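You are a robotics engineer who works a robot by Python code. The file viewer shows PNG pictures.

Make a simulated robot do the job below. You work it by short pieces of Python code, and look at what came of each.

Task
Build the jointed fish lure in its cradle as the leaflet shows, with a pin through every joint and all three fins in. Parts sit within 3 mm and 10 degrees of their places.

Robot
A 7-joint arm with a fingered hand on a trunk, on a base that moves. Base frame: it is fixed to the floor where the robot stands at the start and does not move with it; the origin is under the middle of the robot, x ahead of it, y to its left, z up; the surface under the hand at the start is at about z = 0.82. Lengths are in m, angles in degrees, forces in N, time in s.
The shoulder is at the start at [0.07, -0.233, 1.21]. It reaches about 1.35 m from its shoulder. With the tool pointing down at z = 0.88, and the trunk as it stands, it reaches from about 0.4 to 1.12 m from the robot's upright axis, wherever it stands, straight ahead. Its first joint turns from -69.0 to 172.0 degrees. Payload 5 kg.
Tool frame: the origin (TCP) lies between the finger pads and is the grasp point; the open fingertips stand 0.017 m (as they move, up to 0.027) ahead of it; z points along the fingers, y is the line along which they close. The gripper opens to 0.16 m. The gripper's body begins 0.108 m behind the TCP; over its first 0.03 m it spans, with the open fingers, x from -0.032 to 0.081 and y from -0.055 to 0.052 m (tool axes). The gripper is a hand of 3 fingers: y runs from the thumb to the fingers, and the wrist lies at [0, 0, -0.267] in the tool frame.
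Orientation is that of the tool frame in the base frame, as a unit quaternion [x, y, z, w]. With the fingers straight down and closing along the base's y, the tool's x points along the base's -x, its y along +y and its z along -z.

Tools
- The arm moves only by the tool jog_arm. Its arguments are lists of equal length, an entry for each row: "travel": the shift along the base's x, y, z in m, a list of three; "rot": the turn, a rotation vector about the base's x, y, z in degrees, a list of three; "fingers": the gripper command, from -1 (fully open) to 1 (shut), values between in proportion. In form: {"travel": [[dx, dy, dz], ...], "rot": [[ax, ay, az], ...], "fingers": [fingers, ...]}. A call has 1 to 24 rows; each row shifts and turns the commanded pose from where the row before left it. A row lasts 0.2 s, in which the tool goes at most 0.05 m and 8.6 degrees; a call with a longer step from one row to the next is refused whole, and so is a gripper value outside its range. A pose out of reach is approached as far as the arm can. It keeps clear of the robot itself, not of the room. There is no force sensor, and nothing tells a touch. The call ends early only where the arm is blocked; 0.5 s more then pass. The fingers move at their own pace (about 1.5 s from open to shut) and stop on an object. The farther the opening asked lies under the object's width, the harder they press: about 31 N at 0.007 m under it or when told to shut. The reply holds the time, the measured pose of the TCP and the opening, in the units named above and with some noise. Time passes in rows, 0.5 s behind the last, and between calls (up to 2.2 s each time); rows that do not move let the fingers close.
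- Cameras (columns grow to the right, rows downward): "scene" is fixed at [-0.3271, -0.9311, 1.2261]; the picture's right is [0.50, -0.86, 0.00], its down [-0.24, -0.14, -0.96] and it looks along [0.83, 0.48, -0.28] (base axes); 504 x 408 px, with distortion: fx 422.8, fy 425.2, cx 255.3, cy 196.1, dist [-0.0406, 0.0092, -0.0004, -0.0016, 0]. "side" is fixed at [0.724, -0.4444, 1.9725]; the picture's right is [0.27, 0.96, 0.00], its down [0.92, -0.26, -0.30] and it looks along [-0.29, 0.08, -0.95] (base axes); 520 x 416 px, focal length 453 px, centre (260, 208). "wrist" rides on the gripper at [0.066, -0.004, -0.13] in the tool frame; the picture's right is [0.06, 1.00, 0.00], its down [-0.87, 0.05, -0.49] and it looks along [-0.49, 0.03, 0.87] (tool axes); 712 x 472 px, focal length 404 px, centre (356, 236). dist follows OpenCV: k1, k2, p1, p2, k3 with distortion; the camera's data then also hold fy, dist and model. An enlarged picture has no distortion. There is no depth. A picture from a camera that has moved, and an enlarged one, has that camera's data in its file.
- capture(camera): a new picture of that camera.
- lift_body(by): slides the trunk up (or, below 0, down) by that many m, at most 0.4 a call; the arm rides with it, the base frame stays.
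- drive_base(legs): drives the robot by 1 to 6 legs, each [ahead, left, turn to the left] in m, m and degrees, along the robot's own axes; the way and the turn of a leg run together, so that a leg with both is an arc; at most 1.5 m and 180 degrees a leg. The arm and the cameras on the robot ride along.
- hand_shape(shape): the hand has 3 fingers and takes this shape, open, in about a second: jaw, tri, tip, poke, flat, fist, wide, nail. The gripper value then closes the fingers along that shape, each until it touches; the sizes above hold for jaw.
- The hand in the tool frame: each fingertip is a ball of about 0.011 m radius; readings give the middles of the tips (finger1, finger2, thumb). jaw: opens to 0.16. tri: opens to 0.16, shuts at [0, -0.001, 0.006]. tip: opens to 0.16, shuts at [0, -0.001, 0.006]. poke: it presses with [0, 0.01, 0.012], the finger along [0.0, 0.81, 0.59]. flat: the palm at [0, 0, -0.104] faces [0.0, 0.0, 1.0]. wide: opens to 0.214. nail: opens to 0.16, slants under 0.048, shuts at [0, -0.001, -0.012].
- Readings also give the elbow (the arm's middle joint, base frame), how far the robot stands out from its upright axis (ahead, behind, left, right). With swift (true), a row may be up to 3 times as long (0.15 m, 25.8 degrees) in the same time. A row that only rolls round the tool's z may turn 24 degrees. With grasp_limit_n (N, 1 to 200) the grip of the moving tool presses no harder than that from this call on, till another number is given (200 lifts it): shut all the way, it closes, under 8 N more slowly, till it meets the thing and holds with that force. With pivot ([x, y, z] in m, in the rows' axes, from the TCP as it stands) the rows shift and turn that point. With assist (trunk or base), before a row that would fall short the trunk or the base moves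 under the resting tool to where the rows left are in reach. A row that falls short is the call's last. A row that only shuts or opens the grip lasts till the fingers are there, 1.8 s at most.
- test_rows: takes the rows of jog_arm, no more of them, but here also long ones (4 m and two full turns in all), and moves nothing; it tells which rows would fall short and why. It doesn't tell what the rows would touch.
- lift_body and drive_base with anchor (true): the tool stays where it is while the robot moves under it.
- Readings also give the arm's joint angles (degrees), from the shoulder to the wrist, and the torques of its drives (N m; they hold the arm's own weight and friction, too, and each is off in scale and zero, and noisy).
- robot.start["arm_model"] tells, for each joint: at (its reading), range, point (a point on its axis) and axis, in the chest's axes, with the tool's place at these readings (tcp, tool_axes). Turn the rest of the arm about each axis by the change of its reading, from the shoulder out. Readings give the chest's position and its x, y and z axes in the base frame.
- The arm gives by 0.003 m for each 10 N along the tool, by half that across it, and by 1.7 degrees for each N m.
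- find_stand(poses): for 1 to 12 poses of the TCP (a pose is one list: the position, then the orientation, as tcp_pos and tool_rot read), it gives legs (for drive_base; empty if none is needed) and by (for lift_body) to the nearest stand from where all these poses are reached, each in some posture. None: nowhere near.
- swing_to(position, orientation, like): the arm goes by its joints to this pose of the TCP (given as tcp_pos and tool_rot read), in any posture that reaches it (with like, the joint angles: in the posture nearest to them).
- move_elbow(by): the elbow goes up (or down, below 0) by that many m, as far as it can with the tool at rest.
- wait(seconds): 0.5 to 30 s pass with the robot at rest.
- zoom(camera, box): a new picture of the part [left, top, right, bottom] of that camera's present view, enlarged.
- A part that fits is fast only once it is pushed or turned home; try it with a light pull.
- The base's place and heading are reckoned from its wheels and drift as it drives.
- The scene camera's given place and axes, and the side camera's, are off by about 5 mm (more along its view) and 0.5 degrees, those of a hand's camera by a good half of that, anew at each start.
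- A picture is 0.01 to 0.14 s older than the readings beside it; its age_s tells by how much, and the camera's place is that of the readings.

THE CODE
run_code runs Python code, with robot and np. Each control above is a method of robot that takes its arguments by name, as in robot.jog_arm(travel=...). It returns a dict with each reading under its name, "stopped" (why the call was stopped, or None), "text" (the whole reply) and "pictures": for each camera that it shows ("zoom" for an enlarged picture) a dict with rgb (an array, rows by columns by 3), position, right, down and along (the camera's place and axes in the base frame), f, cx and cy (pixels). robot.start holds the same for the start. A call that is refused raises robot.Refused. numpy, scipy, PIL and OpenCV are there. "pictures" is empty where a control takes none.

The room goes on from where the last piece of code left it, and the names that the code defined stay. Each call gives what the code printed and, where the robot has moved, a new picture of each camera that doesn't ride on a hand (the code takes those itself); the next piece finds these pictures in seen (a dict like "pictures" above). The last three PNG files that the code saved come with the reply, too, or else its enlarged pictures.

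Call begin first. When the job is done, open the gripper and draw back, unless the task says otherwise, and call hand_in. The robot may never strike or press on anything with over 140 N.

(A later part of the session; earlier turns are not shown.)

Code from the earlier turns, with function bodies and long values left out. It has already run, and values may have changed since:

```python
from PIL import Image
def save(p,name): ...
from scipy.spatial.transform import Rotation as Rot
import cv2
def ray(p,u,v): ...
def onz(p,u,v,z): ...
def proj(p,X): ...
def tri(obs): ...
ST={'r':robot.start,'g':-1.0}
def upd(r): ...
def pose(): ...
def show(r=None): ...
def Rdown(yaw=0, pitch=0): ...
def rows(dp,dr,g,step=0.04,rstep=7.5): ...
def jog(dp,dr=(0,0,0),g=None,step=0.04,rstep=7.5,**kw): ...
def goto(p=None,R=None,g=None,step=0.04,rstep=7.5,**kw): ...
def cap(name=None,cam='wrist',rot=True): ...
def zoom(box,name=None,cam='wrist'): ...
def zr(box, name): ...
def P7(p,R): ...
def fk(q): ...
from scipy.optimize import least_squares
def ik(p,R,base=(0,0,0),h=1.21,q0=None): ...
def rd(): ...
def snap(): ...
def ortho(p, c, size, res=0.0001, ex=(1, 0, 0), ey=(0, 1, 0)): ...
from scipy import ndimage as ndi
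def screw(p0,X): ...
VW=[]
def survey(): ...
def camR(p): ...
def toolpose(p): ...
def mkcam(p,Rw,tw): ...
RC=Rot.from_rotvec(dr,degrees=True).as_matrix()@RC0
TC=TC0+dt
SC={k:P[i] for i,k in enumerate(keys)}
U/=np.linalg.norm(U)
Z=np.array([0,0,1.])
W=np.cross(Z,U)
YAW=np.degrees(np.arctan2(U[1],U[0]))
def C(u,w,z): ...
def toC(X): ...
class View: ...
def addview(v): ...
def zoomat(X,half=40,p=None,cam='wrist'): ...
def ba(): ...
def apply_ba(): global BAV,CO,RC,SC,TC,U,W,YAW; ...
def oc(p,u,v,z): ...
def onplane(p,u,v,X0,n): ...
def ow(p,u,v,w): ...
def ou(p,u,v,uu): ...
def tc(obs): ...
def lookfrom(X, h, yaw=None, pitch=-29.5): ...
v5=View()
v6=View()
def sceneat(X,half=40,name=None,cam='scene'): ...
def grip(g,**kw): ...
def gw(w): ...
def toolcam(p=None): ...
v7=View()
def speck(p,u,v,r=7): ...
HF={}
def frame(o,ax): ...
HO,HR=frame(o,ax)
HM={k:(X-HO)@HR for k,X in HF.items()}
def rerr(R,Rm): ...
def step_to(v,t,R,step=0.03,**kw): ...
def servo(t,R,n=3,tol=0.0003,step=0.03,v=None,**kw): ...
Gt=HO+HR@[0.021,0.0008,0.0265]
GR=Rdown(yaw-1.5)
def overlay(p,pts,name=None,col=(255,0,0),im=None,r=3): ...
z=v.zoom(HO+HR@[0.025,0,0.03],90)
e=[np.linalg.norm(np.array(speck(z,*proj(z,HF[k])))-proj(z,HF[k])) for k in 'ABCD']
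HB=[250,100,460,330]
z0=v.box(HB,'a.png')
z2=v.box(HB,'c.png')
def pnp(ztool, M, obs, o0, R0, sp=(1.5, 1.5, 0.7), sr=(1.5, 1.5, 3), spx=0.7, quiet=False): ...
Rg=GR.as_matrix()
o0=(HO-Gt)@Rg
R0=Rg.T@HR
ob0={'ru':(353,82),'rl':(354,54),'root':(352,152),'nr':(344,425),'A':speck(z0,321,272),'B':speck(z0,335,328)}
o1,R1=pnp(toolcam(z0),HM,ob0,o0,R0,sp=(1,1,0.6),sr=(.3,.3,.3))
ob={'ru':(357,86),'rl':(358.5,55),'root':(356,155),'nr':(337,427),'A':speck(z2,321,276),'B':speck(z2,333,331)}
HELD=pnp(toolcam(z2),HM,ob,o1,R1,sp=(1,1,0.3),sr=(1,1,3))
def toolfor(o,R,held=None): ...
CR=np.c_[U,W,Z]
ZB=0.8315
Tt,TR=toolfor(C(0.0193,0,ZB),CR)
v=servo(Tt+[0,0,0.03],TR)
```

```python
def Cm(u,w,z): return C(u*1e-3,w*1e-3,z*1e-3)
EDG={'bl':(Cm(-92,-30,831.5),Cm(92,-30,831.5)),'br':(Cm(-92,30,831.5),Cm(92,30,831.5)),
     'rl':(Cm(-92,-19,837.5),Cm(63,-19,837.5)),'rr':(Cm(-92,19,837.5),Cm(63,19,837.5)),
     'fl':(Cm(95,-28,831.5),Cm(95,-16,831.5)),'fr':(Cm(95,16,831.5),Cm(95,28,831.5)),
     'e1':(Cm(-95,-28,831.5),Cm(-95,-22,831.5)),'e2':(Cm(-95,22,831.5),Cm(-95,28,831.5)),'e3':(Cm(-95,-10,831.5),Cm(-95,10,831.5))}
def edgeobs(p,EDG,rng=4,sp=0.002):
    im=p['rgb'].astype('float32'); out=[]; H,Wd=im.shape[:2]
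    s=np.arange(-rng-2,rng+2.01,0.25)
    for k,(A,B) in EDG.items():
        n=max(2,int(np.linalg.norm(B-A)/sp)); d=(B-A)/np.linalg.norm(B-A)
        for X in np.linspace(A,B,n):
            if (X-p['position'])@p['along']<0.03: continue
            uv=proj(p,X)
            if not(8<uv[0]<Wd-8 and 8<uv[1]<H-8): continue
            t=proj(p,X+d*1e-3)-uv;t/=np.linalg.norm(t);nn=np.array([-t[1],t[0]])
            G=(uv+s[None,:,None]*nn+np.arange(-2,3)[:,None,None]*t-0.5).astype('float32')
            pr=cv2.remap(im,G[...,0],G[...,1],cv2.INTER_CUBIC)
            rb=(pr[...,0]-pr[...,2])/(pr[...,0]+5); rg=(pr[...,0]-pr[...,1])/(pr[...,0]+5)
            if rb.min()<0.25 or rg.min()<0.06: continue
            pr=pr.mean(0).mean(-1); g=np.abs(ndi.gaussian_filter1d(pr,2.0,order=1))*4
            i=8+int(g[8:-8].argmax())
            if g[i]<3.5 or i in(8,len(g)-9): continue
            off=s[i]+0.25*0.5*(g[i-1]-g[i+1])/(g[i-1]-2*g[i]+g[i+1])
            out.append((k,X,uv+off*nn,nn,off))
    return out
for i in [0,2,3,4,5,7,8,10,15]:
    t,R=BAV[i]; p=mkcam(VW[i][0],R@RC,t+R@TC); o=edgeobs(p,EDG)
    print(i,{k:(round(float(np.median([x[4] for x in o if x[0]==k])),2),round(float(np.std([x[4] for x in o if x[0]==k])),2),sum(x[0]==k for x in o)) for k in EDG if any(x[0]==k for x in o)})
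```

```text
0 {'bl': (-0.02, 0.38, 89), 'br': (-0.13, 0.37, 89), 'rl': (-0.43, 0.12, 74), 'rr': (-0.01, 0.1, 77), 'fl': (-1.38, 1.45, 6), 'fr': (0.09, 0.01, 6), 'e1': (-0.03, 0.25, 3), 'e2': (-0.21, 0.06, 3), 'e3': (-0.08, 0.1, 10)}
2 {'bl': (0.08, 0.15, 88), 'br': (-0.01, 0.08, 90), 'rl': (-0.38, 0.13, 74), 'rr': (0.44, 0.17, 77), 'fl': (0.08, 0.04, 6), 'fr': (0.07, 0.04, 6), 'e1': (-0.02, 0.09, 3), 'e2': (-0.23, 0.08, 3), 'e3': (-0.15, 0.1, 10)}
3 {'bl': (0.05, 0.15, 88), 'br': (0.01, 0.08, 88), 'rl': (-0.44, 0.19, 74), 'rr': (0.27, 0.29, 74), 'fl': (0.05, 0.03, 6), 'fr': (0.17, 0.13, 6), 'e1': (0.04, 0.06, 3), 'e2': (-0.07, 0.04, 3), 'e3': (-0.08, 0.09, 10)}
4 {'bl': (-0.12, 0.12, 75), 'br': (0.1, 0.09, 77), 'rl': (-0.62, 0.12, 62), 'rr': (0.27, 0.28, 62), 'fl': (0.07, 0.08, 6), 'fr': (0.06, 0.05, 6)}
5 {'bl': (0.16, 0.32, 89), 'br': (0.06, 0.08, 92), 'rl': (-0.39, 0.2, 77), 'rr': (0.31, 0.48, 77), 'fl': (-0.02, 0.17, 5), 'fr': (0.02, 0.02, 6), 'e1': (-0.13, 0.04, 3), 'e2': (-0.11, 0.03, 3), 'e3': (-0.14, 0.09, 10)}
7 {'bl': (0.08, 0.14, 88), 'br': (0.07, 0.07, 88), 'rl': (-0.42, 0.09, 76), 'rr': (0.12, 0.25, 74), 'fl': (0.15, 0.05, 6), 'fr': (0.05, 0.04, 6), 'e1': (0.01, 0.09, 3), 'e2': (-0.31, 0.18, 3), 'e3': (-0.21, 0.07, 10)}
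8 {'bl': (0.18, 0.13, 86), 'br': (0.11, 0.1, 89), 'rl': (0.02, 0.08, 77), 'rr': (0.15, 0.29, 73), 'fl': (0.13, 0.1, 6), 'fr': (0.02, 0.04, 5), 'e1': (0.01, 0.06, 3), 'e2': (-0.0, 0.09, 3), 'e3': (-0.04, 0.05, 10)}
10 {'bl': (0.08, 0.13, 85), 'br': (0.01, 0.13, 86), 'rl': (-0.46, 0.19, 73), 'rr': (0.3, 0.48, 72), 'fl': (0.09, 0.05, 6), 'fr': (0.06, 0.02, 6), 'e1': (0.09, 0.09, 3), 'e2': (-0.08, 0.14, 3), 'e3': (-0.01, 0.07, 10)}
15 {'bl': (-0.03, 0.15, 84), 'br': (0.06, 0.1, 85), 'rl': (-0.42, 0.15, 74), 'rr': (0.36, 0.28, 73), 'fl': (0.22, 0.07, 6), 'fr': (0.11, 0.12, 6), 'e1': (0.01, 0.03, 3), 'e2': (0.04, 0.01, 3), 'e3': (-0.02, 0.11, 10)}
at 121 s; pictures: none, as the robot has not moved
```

```python
EDG['rl']=(Cm(-92,-18.75,837.5),Cm(63,-18.75,837.5));EDG['rr']=(Cm(-92,18.8,837.5),Cm(63,18.8,837.5))
BAP=[mkcam(VW[i][0],BAV[i][1]@RC,BAV[i][0]+BAV[i][1]@TC) for i in range(len(VW))]
def fitline(A,B,pics,trim=0.004):
    d=(B-A)/np.linalg.norm(B-A); A=A+d*trim;B=B-d*trim; n=np.cross(Z,d)
    for it in range(3):
        O=[(p,x) for p in pics for x in edgeobs(p,{'x':(A,B)},rng=3)]
        L=np.linalg.norm(B-A)
        def f(x): return np.array([(proj(p,o[1]+n*1e-3*(x[0]+(x[1]-x[0])*((o[1]-A)@d)/L)+Z*x[2]*1e-3)-o[2])@o[3] for p,o in O]+[x[2]*0.5])
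        s=least_squares(f,np.zeros(3),loss='cauchy',f_scale=0.15)
        A=A+n*s.x[0]*1e-3+Z*s.x[2]*1e-3;B=B+n*s.x[1]*1e-3+Z*s.x[2]*1e-3
    print((toC(A)*1000).round(2),(toC(B)*1000).round(2),len(O),np.median(np.abs(s.fun)).round(3)); return A,B
pics=BAP+[v5.p,v6.p,v7.p]
EDG['kn']=fitline(onz(v6.p,208,319,0.8274),onz(v6.p,529,332,0.8274),pics)
EDG['kr']=fitline(onz(v6.p,529,332,0.8274),onz(v6.p,500,470,0.8274),pics)
p=BAP[6]
k=[onz(p,*uv,0.8274) for uv in [(213,44),(442,52),(420,230),(236,225)]]
for i in range(4): EDG['rk%d'%i]=fitline(k[i],k[(i+1)%4],pics)
def solve(s,quiet=False):
    x=np.zeros(6); E=[]
    def st(x): s.set(s.t0+x[:3]*1e-3,Rot.from_rotvec(x[3:],degrees=True).as_matrix()@s.R0)
    for it in range(3):
        st(x); E=edgeobs(s.p,EDG,rng=(5,3,2)[it])
        if E:
            X=np.array([e[1] for e in E]);UV=np.array([e[2] for e in E]);N=np.array([e[3] for e in E])
            cnt={k:sum(e[0]==k for e in E) for k in EDG}; wt=np.array([min(1,np.sqrt(6/cnt[e[0]])) for e in E])
        def f(x):
            st(x); out=[np.ravel([(proj(s.p,SC[k])-uv)/0.08 for k,uv in s.obs])]
            if E:
                e=((proj(s.p,X)-UV)*N).sum(1)/0.2; c=(8,2,1.5)[it]
                out.append(wt*np.sign(e)*c*np.sqrt(np.log1p((e/c)**2)))
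            return np.r_[np.concatenate(out),x[:3]/0.55,x[3:]/0.07]
        o=least_squares(f,x,loss='soft_l1',f_scale=2); x=o.x
    st(x); s.sd=np.sqrt(np.diag(np.linalg.inv(o.jac.T@o.jac))); s.E=E
    if not quiet: print('view',[k for k,_ in s.obs],{k:n for k,n in cnt.items() if n} if E else '','corr',x.round(2),'sd',s.sd[:3].round(2),'tcp(u,w,z)',(toC(s.t)*1000).round(2))
View.solve=solve
v=View(); print((toC(v.t)-toC(Tt))*1000)
for d in ([0.001,0,0],[0.001,0,0],[-0.001,0,0],[-0.001,0,0],[0,0.001,0],[0,0.001,0],[0,-0.001,0],[0,-0.001,0],[0,0,0.001],[0,0,-0.001]):
    t0=v.t; jog(d); v=View(quiet=True); print(d,((v.t-t0)*1000).round(2),v.sd[:3].round(2),rerr(TR,v.R).round(2))
```

```text
[ 141.35 -153.59  827.13] [141.23  31.97 827.13] 1080 0.095
[144.52  37.85 827.17] [238.91  38.12 827.17] 435 0.059
[-296.18 -120.15  827.28] [-296.24   10.45  827.28] 179 0.043
[-292.41   15.03  827.28] [-176.6    14.98  827.28] 322 0.079
[-172.21   10.96  827.39] [-172.14 -120.45  827.39] 532 0.059
[-176.19 -124.97  827.73] [-292.18 -124.99  827.73] 256 0.101
view ['k1'] {'bl': 37, 'br': 34, 'rl': 37, 'rr': 29, 'fl': 6, 'kn': 53, 'kr': 47} corr [ 0.07 -0.97  0.62 -0.    0.04  0.11] sd [0.07 0.14 0.13] tcp(u,w,z) [ 38.91   2.65 888.31]
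[ 0.384   0.6498 30.2986]
[0.001, 0, 0] [ 0.55 -0.58  0.68] [0.07 0.14 0.13] [-0.01 -0.03  0.02]
[0.001, 0, 0] [ 1.69  0.52 -0.37] [0.07 0.14 0.13] [-0.01  0.    0.01]
[-0.001, 0, 0] [-1.17  0.11 -0.13] [0.07 0.14 0.12] [0.02 0.05 0.01]
[-0.001, 0, 0] [-1.9   0.17  0.17] [0.07 0.14 0.13] [-0.04 -0.01  0.01]
[0, 0.001, 0] [ 0.51  1.17 -0.17] [0.07 0.14 0.13] [-0.    0.03  0.01]
[0, 0.001, 0] [-0.18  0.62 -0.25] [0.07 0.15 0.13] [-0.04 -0.05  0.01]
[0, -0.001, 0] [-0.78 -0.86 -0.17] [0.07 0.15 0.12] [-0.06  0.09  0.02]
[0, -0.001, 0] [ 0.76 -1.13 -0.2 ] [0.07 0.14 0.13] [-0.05  0.06  0.02]
[0, 0, 0.001] [-0.19  0.66  1.78] [0.07 0.16 0.13] [-0.07 -0.02  0.02]
[0, 0, -0.001] [ 0.    0.   -0.02] [0.07 0.16 0.13] [-0.07 -0.03  0.02]
at 132 s; pictures: scene, side, 445_zoom.png, 446_zoom.png, 447_zoom.png
```

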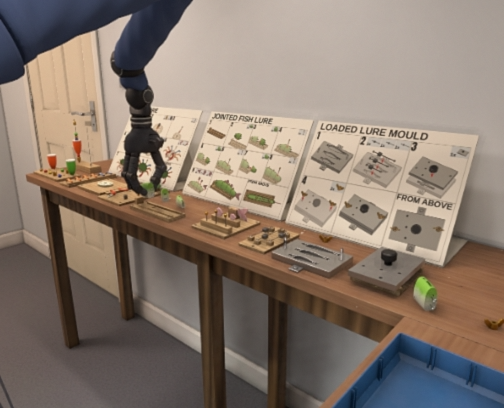

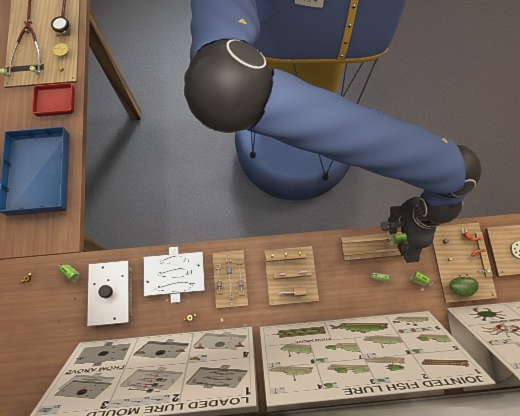

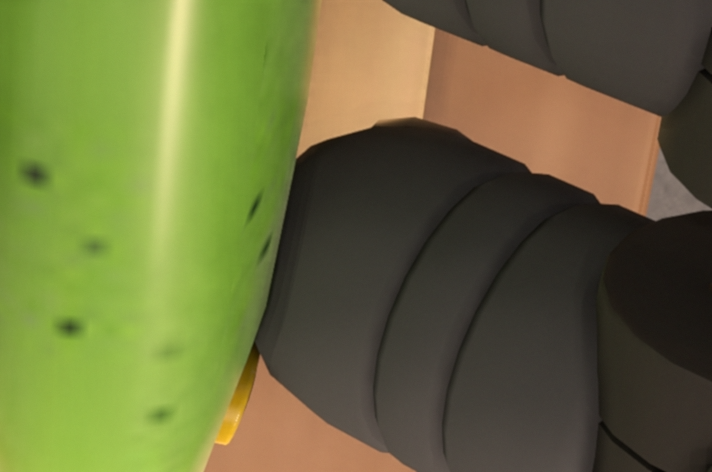

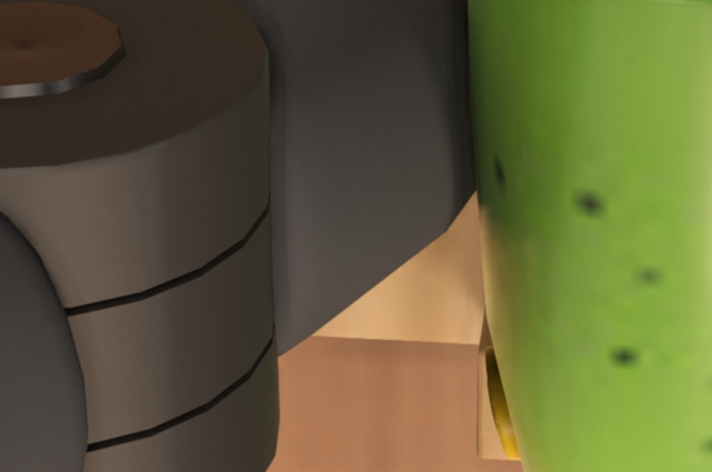

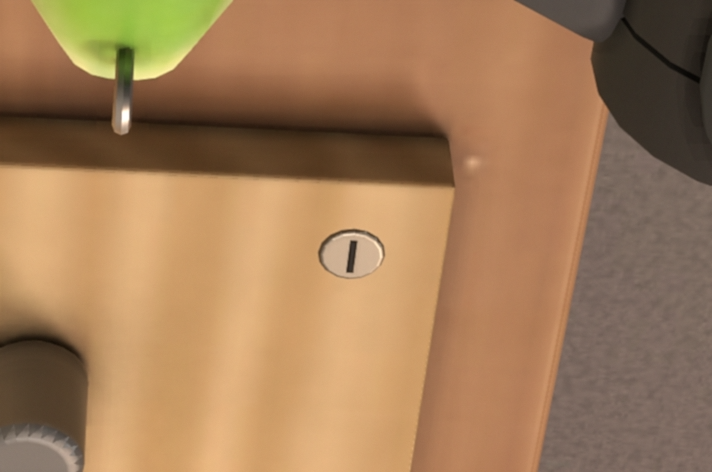

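```python
def FV(**kw): return View(quiet=True,use=['k1'],**kw)
v=FV(); t00=v.t.copy(); cum=np.zeros(3)
def tst(d,n=1):
    global v,cum
    d=np.array(d)*1e-3; cum=cum+d
    r=upd(robot.jog_arm(travel=[list(d/n)]*n,rot=[[0,0,0]]*n,fingers=[1.0]*n)); v=FV()
    print((d*1e3).round(2),'cum',(cum*1e3).round(2),'err',((v.t-t00-cum)*1e3).round(2),'rot',rerr(TR,v.R).round(2),'read',((np.array(ST['r']['tcp_pos'])-v.t)*1e3).round(1),ST['r']['joint angles'])
for i in range(2): tst([0,0,0])
for i in range(6): tst([0.3,0,0])
for i in range(6): tst([-0.3,0,0])
for i in range(4): tst([0,0,2])
for i in range(2): tst([0,0,-4],4)
save(v.p,'a.png')
```

```text
[0. 0. 0.] cum [0. 0. 0.] err [-0.    0.05 -0.01] rot [-0.06 -0.03  0.02] read [ 1.1 -0.4  0.4] [116.6, 1.1, -117.9, 102.5, -57.1, 19.9, 6.4]
[0. 0. 0.] cum [0. 0. 0.] err [0.01 0.04 0.01] rot [-0.06 -0.03  0.02] read [ 1.1 -0.4  0.4] [116.6, 1.1, -117.9, 102.5, -57.1, 19.9, 6.4]
[0.3 0.  0. ] cum [0.3 0.  0. ] err [-0.07 -0.28 -0.16] rot [-0.07 -0.03  0.02] read [ 1.1 -0.3  0.3] [116.6, 1.1, -117.9, 102.4, -57.1, 19.9, 6.4]
[0.3 0.  0. ] cum [0.6 0.  0. ] err [ 0.68  0.04 -0.33] rot [-0.02 -0.03  0.01] read [ 0.7  0.  -0.3] [116.5, 1.0, -117.9, 102.3, -57.1, 20.0, 6.3]
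[0.3 0.  0. ] cum [0.9 0.  0. ] err [ 0.54 -0.33 -1.43] rot [-0.04  0.05  0.02] read [-0.7  0.2 -0.7] [116.5, 1.0, -118.0, 102.2, -57.1, 19.9, 6.3]
[0.3 0.  0. ] cum [1.2 0.  0. ] err [ 0.27 -0.32 -1.46] rot [-0.04  0.04  0.01] read [-0.7  0.2 -0.7] [116.5, 1.0, -118.0, 102.2, -57.1, 19.9, 6.3]
[0.3 0.  0. ] cum [1.5 0.  0. ] err [-0.03 -0.31 -1.47] rot [-0.04  0.05  0.01] read [-0.7  0.2 -0.7] [116.5, 1.0, -118.0, 102.2, -57.1, 19.9, 6.3]
[0.3 0.  0. ] cum [1.8 0.  0. ] err [-0.33 -0.3  -1.48] rot [-0.04  0.05  0.01] read [-0.7  0.2 -0.7] [116.5, 1.0, -118.0, 102.2, -57.1, 19.9, 6.3]
[-0.3  0.   0. ] cum [1.5 0.  0. ] err [-0.04 -0.31 -1.46] rot [-0.04  0.04  0.01] read [-0.7  0.2 -0.7] [116.5, 1.0, -118.0, 102.2, -57.1, 19.9, 6.3]
[-0.3  0.   0. ] cum [1.2 0.  0. ] err [ 0.26 -0.33 -1.45] rot [-0.04  0.05  0.01] read [-0.7  0.2 -0.7] [116.5, 1.0, -118.0, 102.2, -57.1, 19.9, 6.3]
[-0.3  0.   0. ] cum [0.9 0.  0. ] err [ 0.57 -0.31 -1.46] rot [-0.04  0.05  0.01] read [-0.7  0.2 -0.7] [116.5, 1.0, -118.0, 102.2, -57.1, 19.9, 6.3]
[-0.3  0.   0. ] cum [0.6 0.  0. ] err [-0.26 -0.13 -1.8 ] rot [-0.06  0.03  0.02] read [-0.6 -0.5 -1.6] [116.5, 1.1, -118.0, 102.4, -57.1, 19.8, 6.4]
[-0.3  0.   0. ] cum [0.3 0.  0. ] err [ 0.04 -0.12 -1.74] rot [-0.06  0.02  0.02] read [-0.6 -0.5 -1.7] [116.5, 1.1, -117.9, 102.4, -57.1, 19.8, 6.4]
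[-0.3  0.   0. ] cum [0. 0. 0.] err [-0.28 -0.95 -0.87] rot [-0.05  0.03  0.02] read [ 0.3 -0.9 -0.1] [116.5, 1.2, -117.9, 102.5, -57.1, 19.8, 6.4]
[0. 0. 2.] cum [0. 0. 2.] err [-0.61 -0.36 -1.1 ] rot [-0.08  0.01  0.03] read [-0.7  0.6 -0.3] [116.6, 1.2, -117.8, 102.6, -57.2, 19.9, 6.4]
[0. 0. 2.] cum [0. 0. 4.] err [-0.36 -0.52 -1.31] rot [-0.04  0.04  0.02] read [-0.4  0.5  0.2] [116.7, 1.2, -117.7, 102.5, -57.3, 20.1, 6.4]
[0. 0. 2.] cum [0. 0. 6.] err [-0.08 -0.87 -1.34] rot [-0.04  0.01  0.02] read [ 0.3 -0.4 -0.2] [116.9, 1.3, -117.6, 102.5, -57.3, 20.2, 6.3]
[0. 0. 2.] cum [0. 0. 8.] err [-0.89 -1.13 -1.12] rot [-0.01  0.03  0.02] read [-0.6 -0.  -1.2] [117.0, 1.4, -117.5, 102.7, -57.4, 20.3, 6.4]
[ 0.  0. -4.] cum [0. 0. 4.] err [ 0.07 -0.75 -0.79] rot [-0.01  0.02  0.01] read [ 0.2  1.5 -0.2] [116.7, 1.3, -117.6, 102.5, -57.4, 20.1, 6.3]
[ 0.  0. -4.] cum [0. 0. 0.] err [ 0.49 -0.96 -1.19] rot [0.01 0.01 0.  ] read [ 0.9  0.  -0.9] [116.4, 1.2, -117.8, 102.4, -57.3, 19.8, 6.2]
at 152 s; pictures: scene, side, a.png
```

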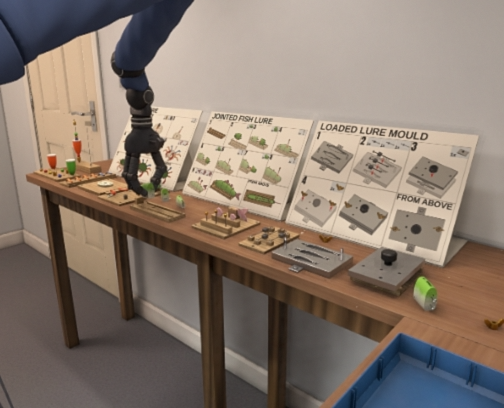

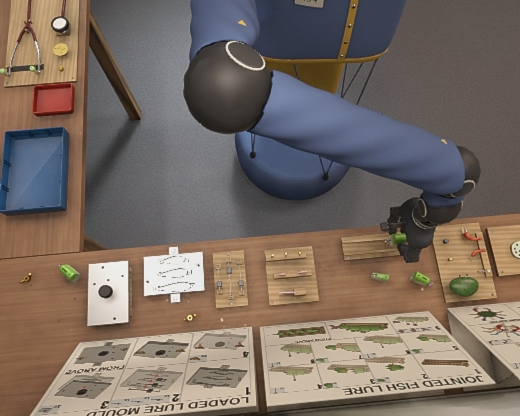

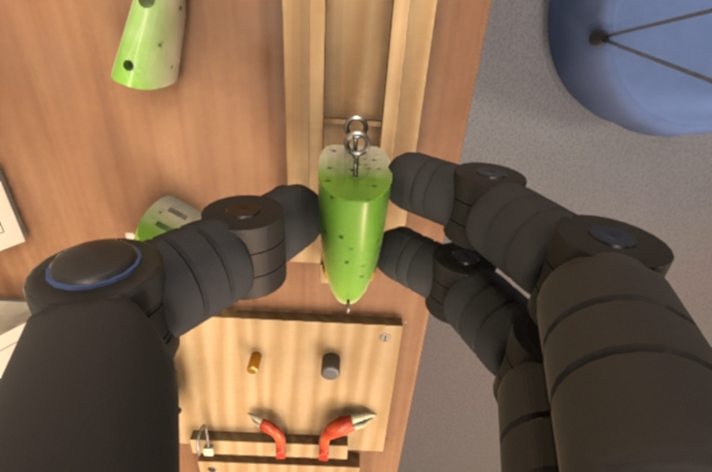

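```python
def track(za,zb,obs,win=31):
    ga=cv2.cvtColor(np.ascontiguousarray(za['rgb']),cv2.COLOR_RGB2GRAY);gb=cv2.cvtColor(np.ascontiguousarray(zb['rgb']),cv2.COLOR_RGB2GRAY)
    out={}
    for k,(u,w_) in obs.items():
        h=win//2; iu,iv=int(u),int(w_); S=25
        ga_=cv2.copyMakeBorder(ga,60,60,60,60,cv2.BORDER_REPLICATE);gb_=cv2.copyMakeBorder(gb,60,60,60,60,cv2.BORDER_REPLICATE)
        T=ga_[60+iv-h:60+iv+h+1,60+iu-h:60+iu+h+1];I=gb_[60+iv-h-S:60+iv+h+S+1,60+iu-h-S:60+iu+h+S+1]
        M=cv2.matchTemplate(I,T,cv2.TM_CCOEFF_NORMED);y,x=np.unravel_index(M.argmax(),M.shape)
        if M.max()<0.6 or x in(0,2*S) or y in(0,2*S): continue
        dx=0.5*(M[y,x-1]-M[y,x+1])/(M[y,x-1]-2*M[y,x]+M[y,x+1]);dy=0.5*(M[y-1,x]-M[y+1,x])/(M[y-1,x]-2*M[y,x]+M[y+1,x])
        out[k]=(u+x-S+dx,w_+y-S+dy)
    return out
z4=v.box(HB,'a.png'); ob4=track(z2,z4,ob); print({k:np.round(np.array(ob4[k])-ob[k],1) for k in ob4})
HELD2=pnp(toolcam(z4),HM,ob4,*HELD,sp=(1,1,0.5),sr=(1,1,2)); show()
```

```text
{'rl': array([-2.9,  3. ]), 'root': array([2.7, 2.1]), 'nr': array([ 5.1, -5.3]), 'A': array([6. , 4.6]), 'B': array([5.7, 1.8])}
pnp [-0.23 -0.56 -0.39 -1.94  1.82  0.42] sd [0.19 0.16 0.27 0.3  0.23 0.17] res [ 2.1 -0.5 -3.4  0.5 -0.2  0.6  0.9 -0.1  0.7 -0.3]
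t 151.9 tcp [0.5624, -0.0348, 0.8875] x [-0.176  -0.9842 -0.0171] z [ 0.0043  0.0166 -0.9999] w 0.0204 tips [[0.0146, 0.0192, 0.0059], [-0.0152, 0.0183, 0.0068], [-0.0001, -0.023, 0.0037]] q [116.4, 1.2, -117.8, 102.4, -57.3, 19.8, 6.2]
at 152 s; pictures: a.png
```

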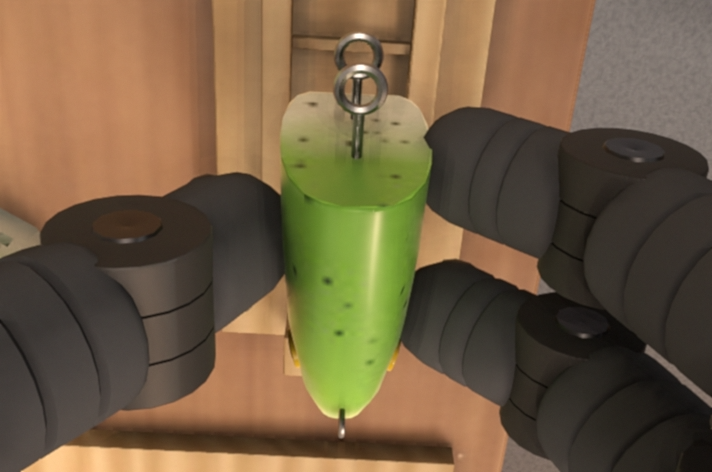

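```python
def partcam(z,held):
    o,R=held; tcz=toolcam(z); return mkcam(z,R.T@RC,R.T@(TC-o))
pc=partcam(z2,HELD)
ob2={k:ob[k] for k in('root','nr','A','B','ru','rl')}
for i,uv in enumerate([(312,105),(301,138),(297,161),(392,173),(394,125),(396,141)]):
    uv=speck(z2,*uv,r=6); HM['f%d'%i]=onplane(pc,*uv,[0,0,0],np.array([1.,0,0])); ob2['f%d'%i]=uv
ob4=track(z2,z4,{k:ob2[k] for k in ob2 if k not in('ru','rl')},win=19); ob4['ru']=(361,90);ob4['rl']=(359,54)
HELD=pnp(toolcam(z4),HM,ob4,*HELD,sp=(1,1,0.6),sr=(2,2,2)); zref,obref=z4,ob4
def reheld(v,M,quiet=False,**kw):
    global HELD,zlast
    zlast=v.box(HB); o=track(zref,zlast,{k:x for k,x in obref.items() if k not in('ru','rl')},win=19)
    HELD=pnp(toolcam(zlast),M,o,*HELD,sp=(.7,.7,0.4),sr=(1.5,1.5,1.5),quiet=True)
    po=v.world(HELD[0]);pR=v.R@HELD[1]
    if not quiet: print(len(o),'part uwz',(toC(po)*1000).round(2),'rot',Rot.from_matrix(CR.T@pR).as_rotvec(degrees=True).round(2),'t',v.r['clock'])
    return po,pR
reheld(v,HM)
def carry(v,o,R=None,step=0.01):
    t,Rt=toolfor(o,CR if R is None else R); step_to(v,t,Rt,step=step)
carry(v,C(0.0193,0,ZB+0.012)); v=FV(wait=False); reheld(v,HM); save(zlast,'a.png')
sceneat(C(0.05,0,0.85),36,'b.png')
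```

```text
pnp [-0.85 -0.18  0.29 -1.36  2.31  0.38] sd [0.14 0.09 0.23 0.19 0.18 0.13] res [-2.8  0.1  0.  -0.1  0.2  0.1  0.3 -0.1  0.2 -0.5  0.3 -0.3  0.1 -0.1
  0.9  0.3 -0.1 -0.3  0.3 -0.1  0.2 -0.9  0.4  1.8]
10 part uwz [ 18.6    0.63 862.14] rot [-1.38  2.19  0.32] t 151.9
10 part uwz [ 18.96   0.85 844.32] rot [0.1  0.65 0.31] t 152.7
at 153 s; pictures: scene, side, a.png, b.png
```

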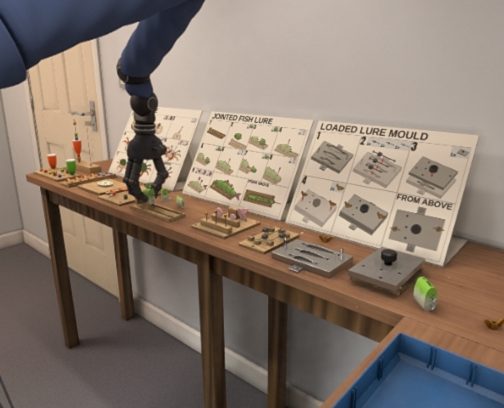

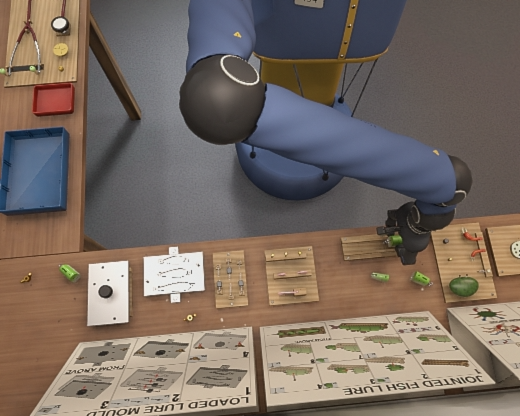

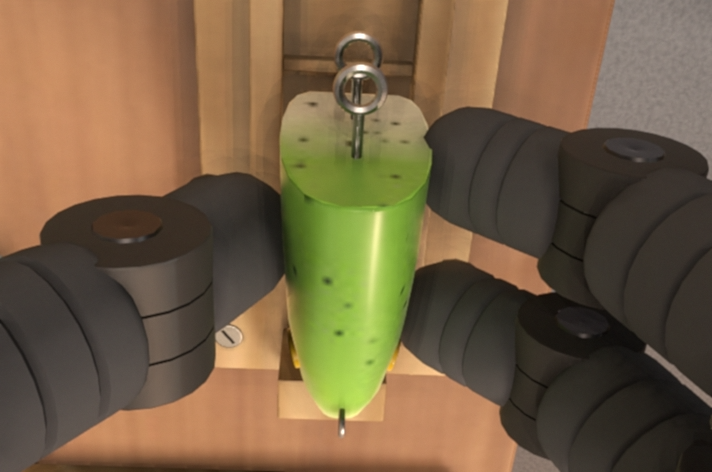

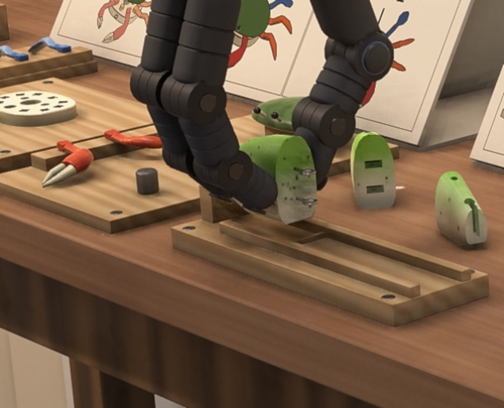

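```python
carry(v,C(0.0194,0,ZB+0.0045),step=0.004); v=FV(wait=False); po,pR=reheld(v,HM); save(zlast,'a.png')
e=toC(po)
if abs(e[0]-0.0194)<0.0008 and abs(e[1])<0.0012:
    carry(v,C(0.0194,0,ZB+0.0002),step=0.002); v=FV(wait=False); po,pR=reheld(v,HM); save(zlast,'b.png')
sceneat(C(0.05,0,0.85),36,'c.png')
```

```text
10 part uwz [ 19.89  -0.42 835.14] rot [-0.03 -0.57 -0.16] t 153.7
9 part uwz [ 19.18  -0.07 831.94] rot [ 1.34 -0.03 -0.14] t 155.3
at 155 s; pictures: scene, side, a.png, b.png, c.png
```

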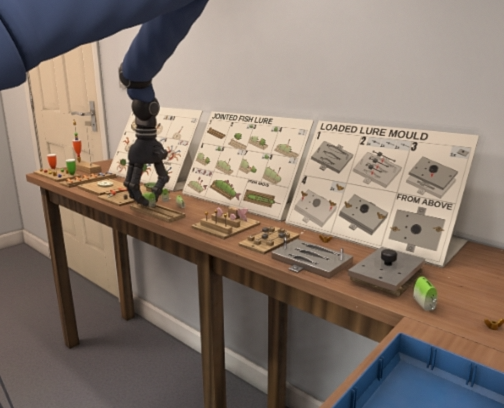

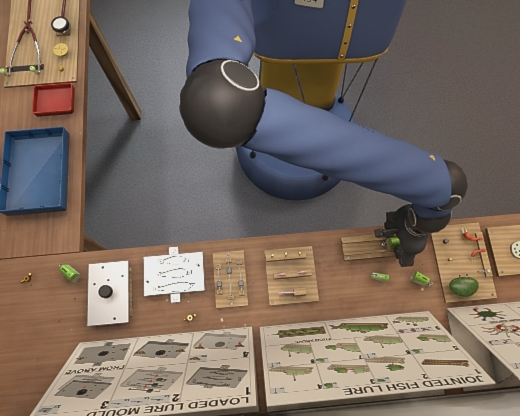

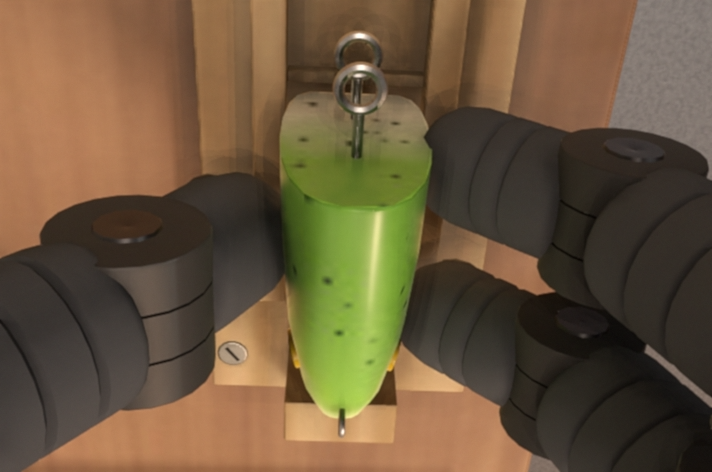

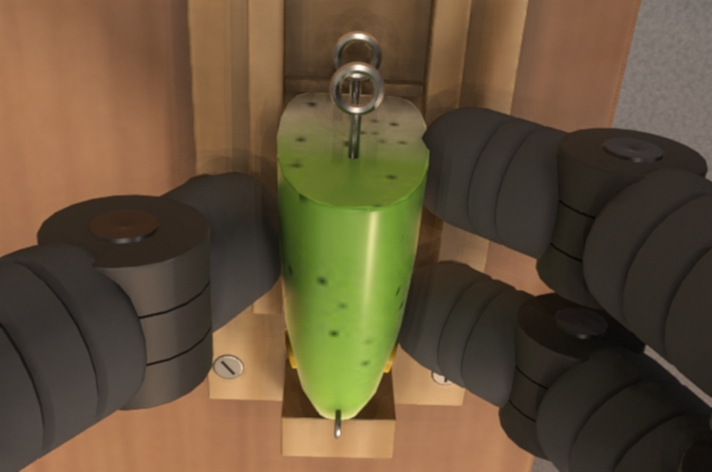

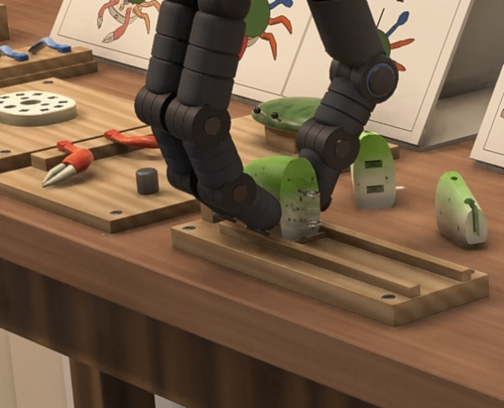

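```python
grip(gw(0.042)); v=FV(); po,pR=reheld(v,HM); save(zlast,'a.png')
jog([0,0,0.07],step=0.015)
goto(C(-0.02,0,0.93),Rdown(YAW)); v=View(); z=v.zoom(C(0.04,0,0.85),70,'b.png')
overlay(z,[C(0.0193,0,ZB)+CR@HM[k] for k in HM],'b.png')
sceneat(C(0.05,0,0.85),36,'c.png')
```

```text
10 part uwz [ 15.94  -0.43 833.89] rot [ 0.75  2.79 -0.47] t 157.0
view ['c2', 'c4', 'k1'] {'bl': 88, 'br': 90, 'rl': 71, 'rr': 74, 'fl': 6, 'fr': 6, 'kn': 84, 'kr': 47} corr [-0.83 -0.71  0.22 -0.01  0.01  0.  ] sd [0.09 0.15 0.18] tcp(u,w,z) [-20.95  -0.7  929.71]
at 160 s; pictures: scene, side, a.png, b.png, c.png
```

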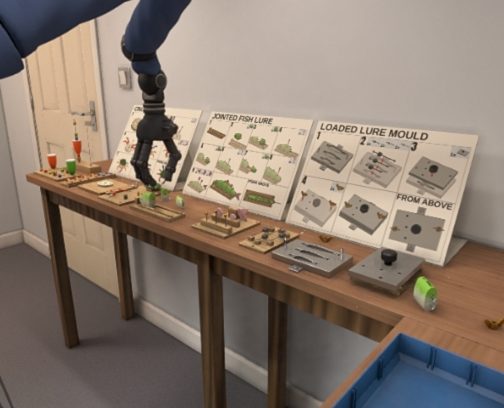

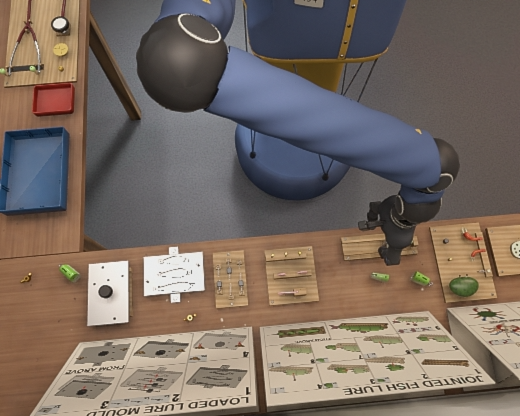

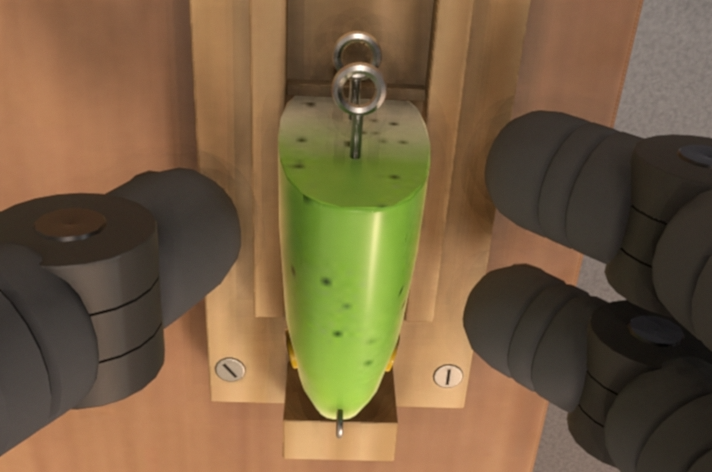

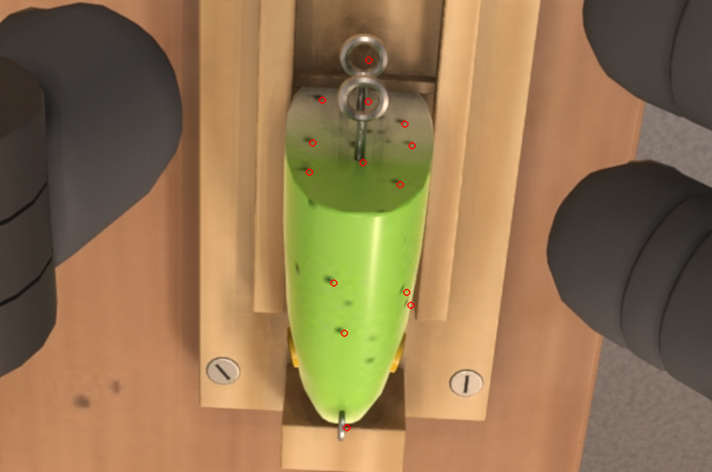

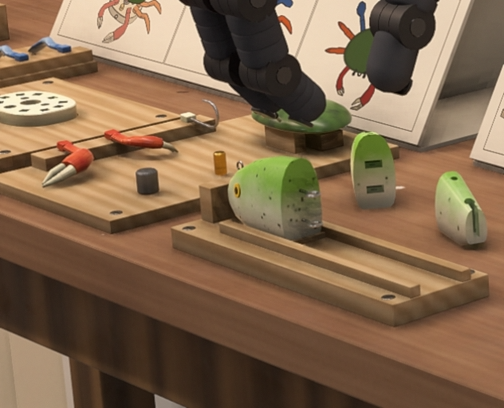

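```python
def pnp(ztool,M,obs,o0,R0,sp=(1.5,1.5,0.7),sr=(1.5,1.5,3),spx=0.5,quiet=False):
    def P(x): return o0+R0@x[:3]*1e-3,R0@Rot.from_rotvec(x[3:],degrees=True).as_matrix()
    def f(x,c):
        o,R=P(x); e=np.ravel([(proj(ztool,o+R@M[k])-uv)/spx for k,uv in obs.items()])
        return np.r_[np.sign(e)*c*np.sqrt(np.log1p((e/c)**2)),x[:3]/sp,x[3:]/sr]
    x=np.zeros(6)
    for c in(30,5,1.5): s=least_squares(f,x,args=(c,)); x=s.x
    sd=np.sqrt(np.diag(np.linalg.inv(s.jac.T@s.jac))); o,R=P(x)
    if not quiet: print('pnp',x.round(2),'sd',sd.round(2),'res',{k:(proj(ztool,o+R@M[k])-uv).round(1).tolist() for k,uv in obs.items()})
    return o,R
FS=np.array([0.411,-0.851,0.85])
goto(C(-0.05,0.0,1.0)); p0,R0=pose()
tt=FS+[0,0,0.11]; 
print(robot.test_rows(travel=[list(tt-p0)],rot=[list((Rdown(35)*R0.inv()).as_rotvec(degrees=True))],fingers=[0.5])['text'])
goto(tt+[0,0,0.04],Rdown(35)); goto(tt+[0.01,0.007,0]); show()
va=View(loc=False); save(va.p,'a.png'); ZA=va.zoom(FS,60,'b.png')
```

```text
every row is in reach
fingertips at the last pose, as now bent (base frame): [[0.381, -0.834, 0.955], [0.406, -0.816, 0.954], [0.43, -0.877, 0.956]]
t 166.5 tcp [0.4209, -0.842, 0.9586] x [-0.8175 -0.5759  0.0056] z [-0.002  -0.0069 -1.    ] w 0.0419 tips [[0.0148, 0.032, 0.0057], [-0.0148, 0.0307, 0.0073], [0.0005, -0.0327, 0.0049]] q [134.1, 59.7, -142.8, 90.8, -77.0, 19.6, -26.2]
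at 167 s; pictures: scene, side, a.png, b.png
```

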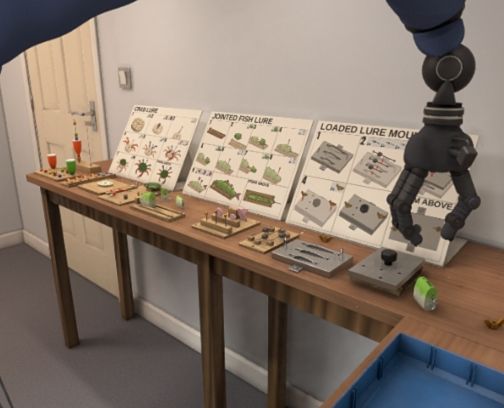

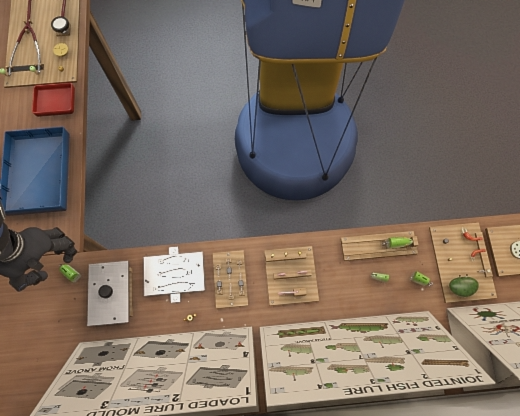

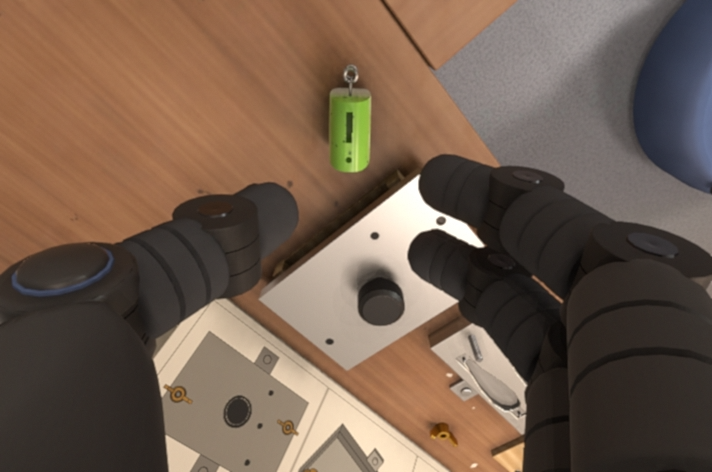

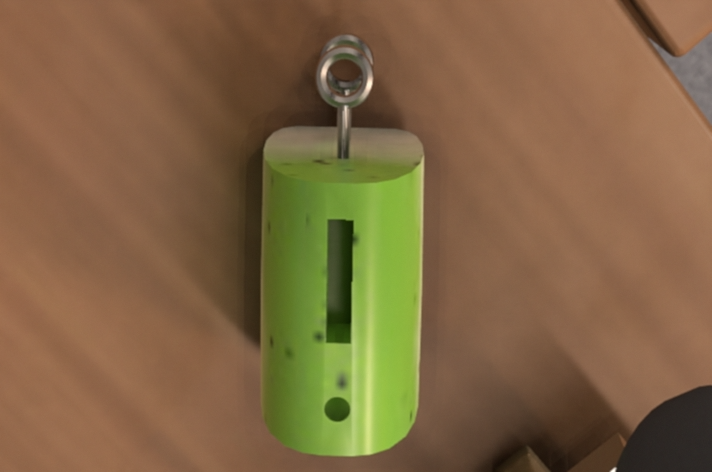

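```python
goto(FS+[-0.065,-0.02,0.075],Rdown(35)); vb=View(loc=False); ZBb=vb.zoom(FS,65,'a.png'); show()
goto(FS+[0.0,0.0,0.10],Rdown(35)); goto(FS+[0.01,-0.02,0.085],Rdown(125)); vc=View(loc=False); ZC=vc.zoom(FS,60,'b.png'); save(vc.p,'c.png'); show()
```

```text
t 169.2 tcp [0.3425, -0.8717, 0.9275] x [-0.8164 -0.5775  0.0039] z [-0.0075  0.0039 -1.    ] w 0.0419 tips [[0.0148, 0.032, 0.0057], [-0.0148, 0.0307, 0.0073], [0.0005, -0.0327, 0.0049]] q [136.8, 69.3, -143.1, 94.7, -80.9, 14.0, -30.6]
t 174.9 tcp [0.4216, -0.8717, 0.9338] x [ 0.5747 -0.8184  0.0009] z [ 0.0027  0.0009 -1.    ] w 0.0419 tips [[0.0148, 0.032, 0.0057], [-0.0148, 0.0307, 0.0073], [0.0005, -0.0327, 0.0049]] q [130.1, 61.1, -140.7, 87.0, -76.4, 18.5, -119.7]
at 175 s; pictures: scene, side, a.png, b.png, c.png
```

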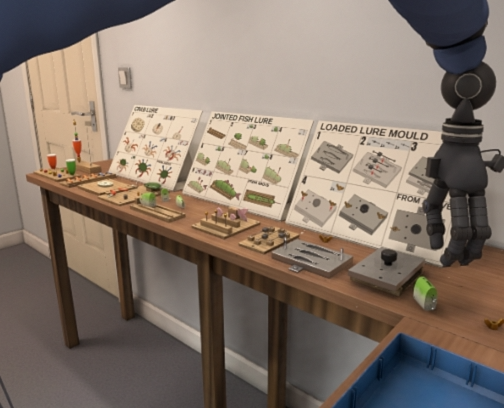

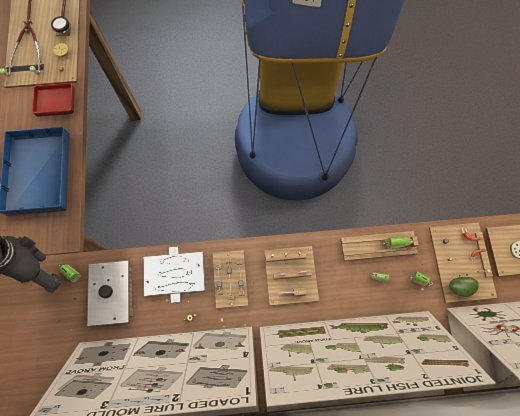

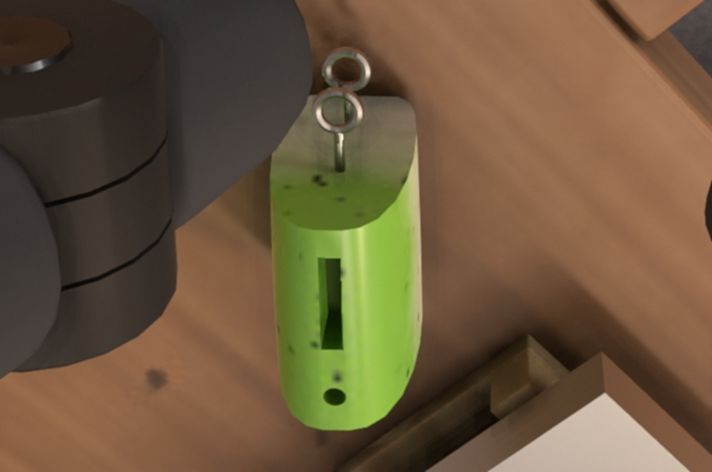

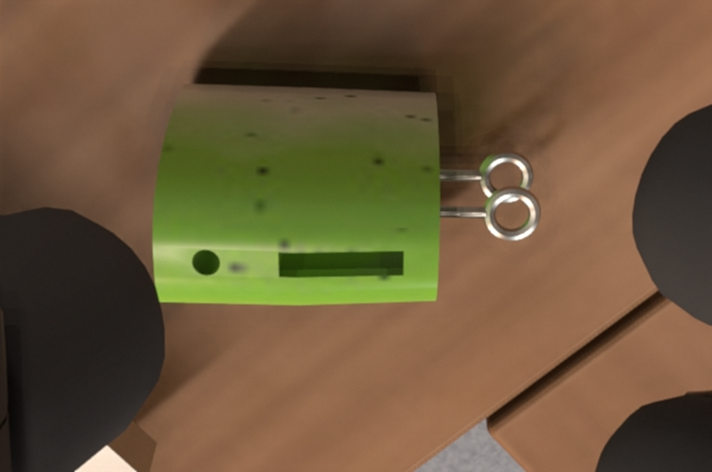

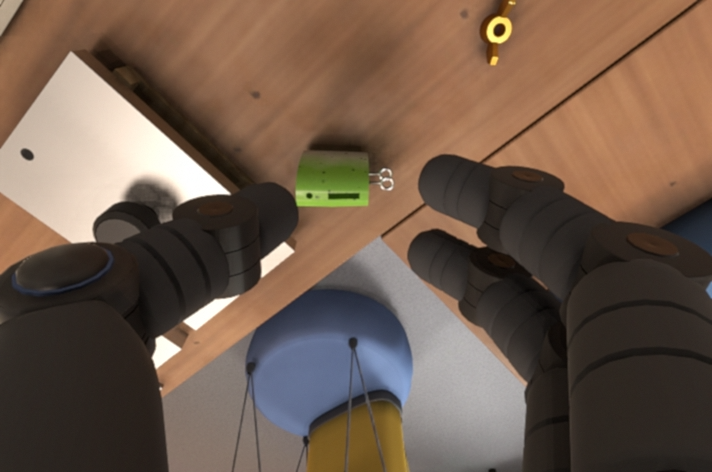

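```python
def miniba(pics,obs,sp=0.5,sr=0.07,extra=None):
    ks=list(obs); X0=np.array([tri([(pics[i],*uv) for i,uv in enumerate(obs[k]) if uv is not None])[0] for k in ks]); n=len(pics)
    sp=np.ones(n)*sp
    def cams(x):
        out=[]
        for i,p in enumerate(pics):
            d=x[6*i:6*i+6]; out.append(mkcam(p,Rot.from_rotvec(d[3:],degrees=True).as_matrix()@camR(p),np.array(p['position'])+d[:3]*1e-3))
        return out
    def f(x):
        cs=cams(x);X=X0+x[6*n:].reshape(-1,3)*1e-3
        e=[(proj(cs[i],X[j])-uv)/0.7 for j,k in enumerate(ks) for i,uv in enumerate(obs[k]) if uv is not None]
        D=x[:6*n].reshape(n,6)
        return np.r_[np.ravel(e),(D[:,:3]/sp[:,None]).ravel(),D[:,3:].ravel()/sr,extra(dict(zip(ks,X))) if extra else []]
    s=least_squares(f,np.zeros(6*n+3*len(ks)),loss='soft_l1'); cs=cams(s.x); X=dict(zip(ks,X0+s.x[6*n:].reshape(-1,3)*1e-3))
    print(s.x[:6*n].reshape(n,6).round(2)); print({k:max(np.abs(proj(cs[i],X[k])-uv).max() for i,uv in enumerate(obs[k]) if uv is not None).round(1) for k in ks})
    return X,cs
pics=[ZA,ZBb,ZC]
o={'ru':[(345,78),(338,109),(512,213)],'rl':[(347,61),(346,69),(507,177)],'root':[(343,157),(340,170),(441,213)],'hole':[(337,409),(334.5,396.5),(206,262)],
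's_rl':[(327,220),(319,258.5),(403,252)],'s_rr':[(353,220),(341,259),(403,275)],'s_fl':[(326,343),(321,349),(279,253)],'s_fr':[(350,343),(343,350),(279,276)]}
o['S1']=[speck(p,*uv,r=9) for p,uv in zip(pics,[(342,381),(337,377),(238,267)])]
F2,cs=miniba(pics,o,extra=lambda X:[(X['rl'][2]-0.8326)/0.0005])
ax=F2['hole']-(F2['ru']+F2['rl'])/2; o_=F2['root'].copy();o_[2]=0.82
O2,R2=frame(o_,ax); M2={k:(X-O2)@R2 for k,X in F2.items()}; print({k:(x*1000).round(1) for k,x in M2.items()})
print(O2,np.degrees(np.arctan2(R2[1,0],R2[0,0])))
def inpart(p,uv,O,R,axis,val):
    return ((onplane(p,*uv,O+R[:,axis]*val,R[:,axis])-O)@R*1000).round(1)
print('rear bottom',inpart(cs[2],(436,93),O2,R2,0,0),inpart(cs[1],(400,97),O2,R2,0,0),'wide',inpart(cs[1],(416,130),O2,R2,0,0),inpart(cs[0],(263,155),O2,R2,0,0),inpart(cs[0],(424,155),O2,R2,0,0),'top',inpart(cs[1],(330,230),O2,R2,0,0))
print('front',inpart(cs[2],(154,262),O2,R2,1,0),inpart(cs[2],(186,85),O2,R2,2,0.003),inpart(cs[0],(336,456),O2,R2,1,0))
m1,e=tri([(va.p,259,297),(vc.p,72,52)]);print(m1,e,(m1-O2)@R2); m2=onz(ZBb,605,394,m1[2]);print(m2,(m2-O2)@R2)
```

```text
[[-0.03 -0.43  0.42 -0.05  0.   -0.01]
 [ 0.2   0.28 -0.42  0.04  0.01 -0.  ]
 [-0.16  0.08  0.13  0.    0.    0.02]]
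{'ru': np.float64(1.8), 'rl': np.float64(1.2), 'root': np.float64(1.8), 'hole': np.float64(0.3), 's_rl': np.float64(0.9), 's_rr': np.float64(0.5), 's_fl': np.float64(0.4), 's_fr': np.float64(0.4), 'S1': np.float64(0.2)}
{'ru': array([-10.4,   0. ,  26.7]), 'rl': array([-10.7,   0.1,  12.5]), 'root': array([ 0. ,  0. , 27.7]), 'hole': array([31.3,  0.1, 46.5]), 's_rl': array([ 5.3, -1.6, 45.5]), 's_rr': array([ 5.2,  1.7, 45.5]), 's_fl': array([21.7, -1.7, 46.8]), 's_fr': array([21.7,  1.7, 46.8]), 'S1': array([27.5,  0.7, 46.7])}
[ 0.4034 -0.8602  0.82  ] 37.08819971429464
rear bottom [-0.  -6.6 -6.3] [-0.   8.1  1.8] wide [-0.  11.6 13.7] [ -0.  -11.3  29.3] [-0.  11.6 25.7] top [ 0.   0.3 45.6]
front [38.2  0.  47. ] [38.6 -9.9  3. ] [40.  0. 42.]
[ 0.5583 -0.8232  0.8459] [array([0.1, 0.4]), array([ 0.7, -0.2])] [ 0.1458 -0.0639  0.0259]
[ 0.413  -0.7956  0.8459] [0.0466 0.0457 0.0259]
at 175 s; pictures: none, as the robot has not moved
```

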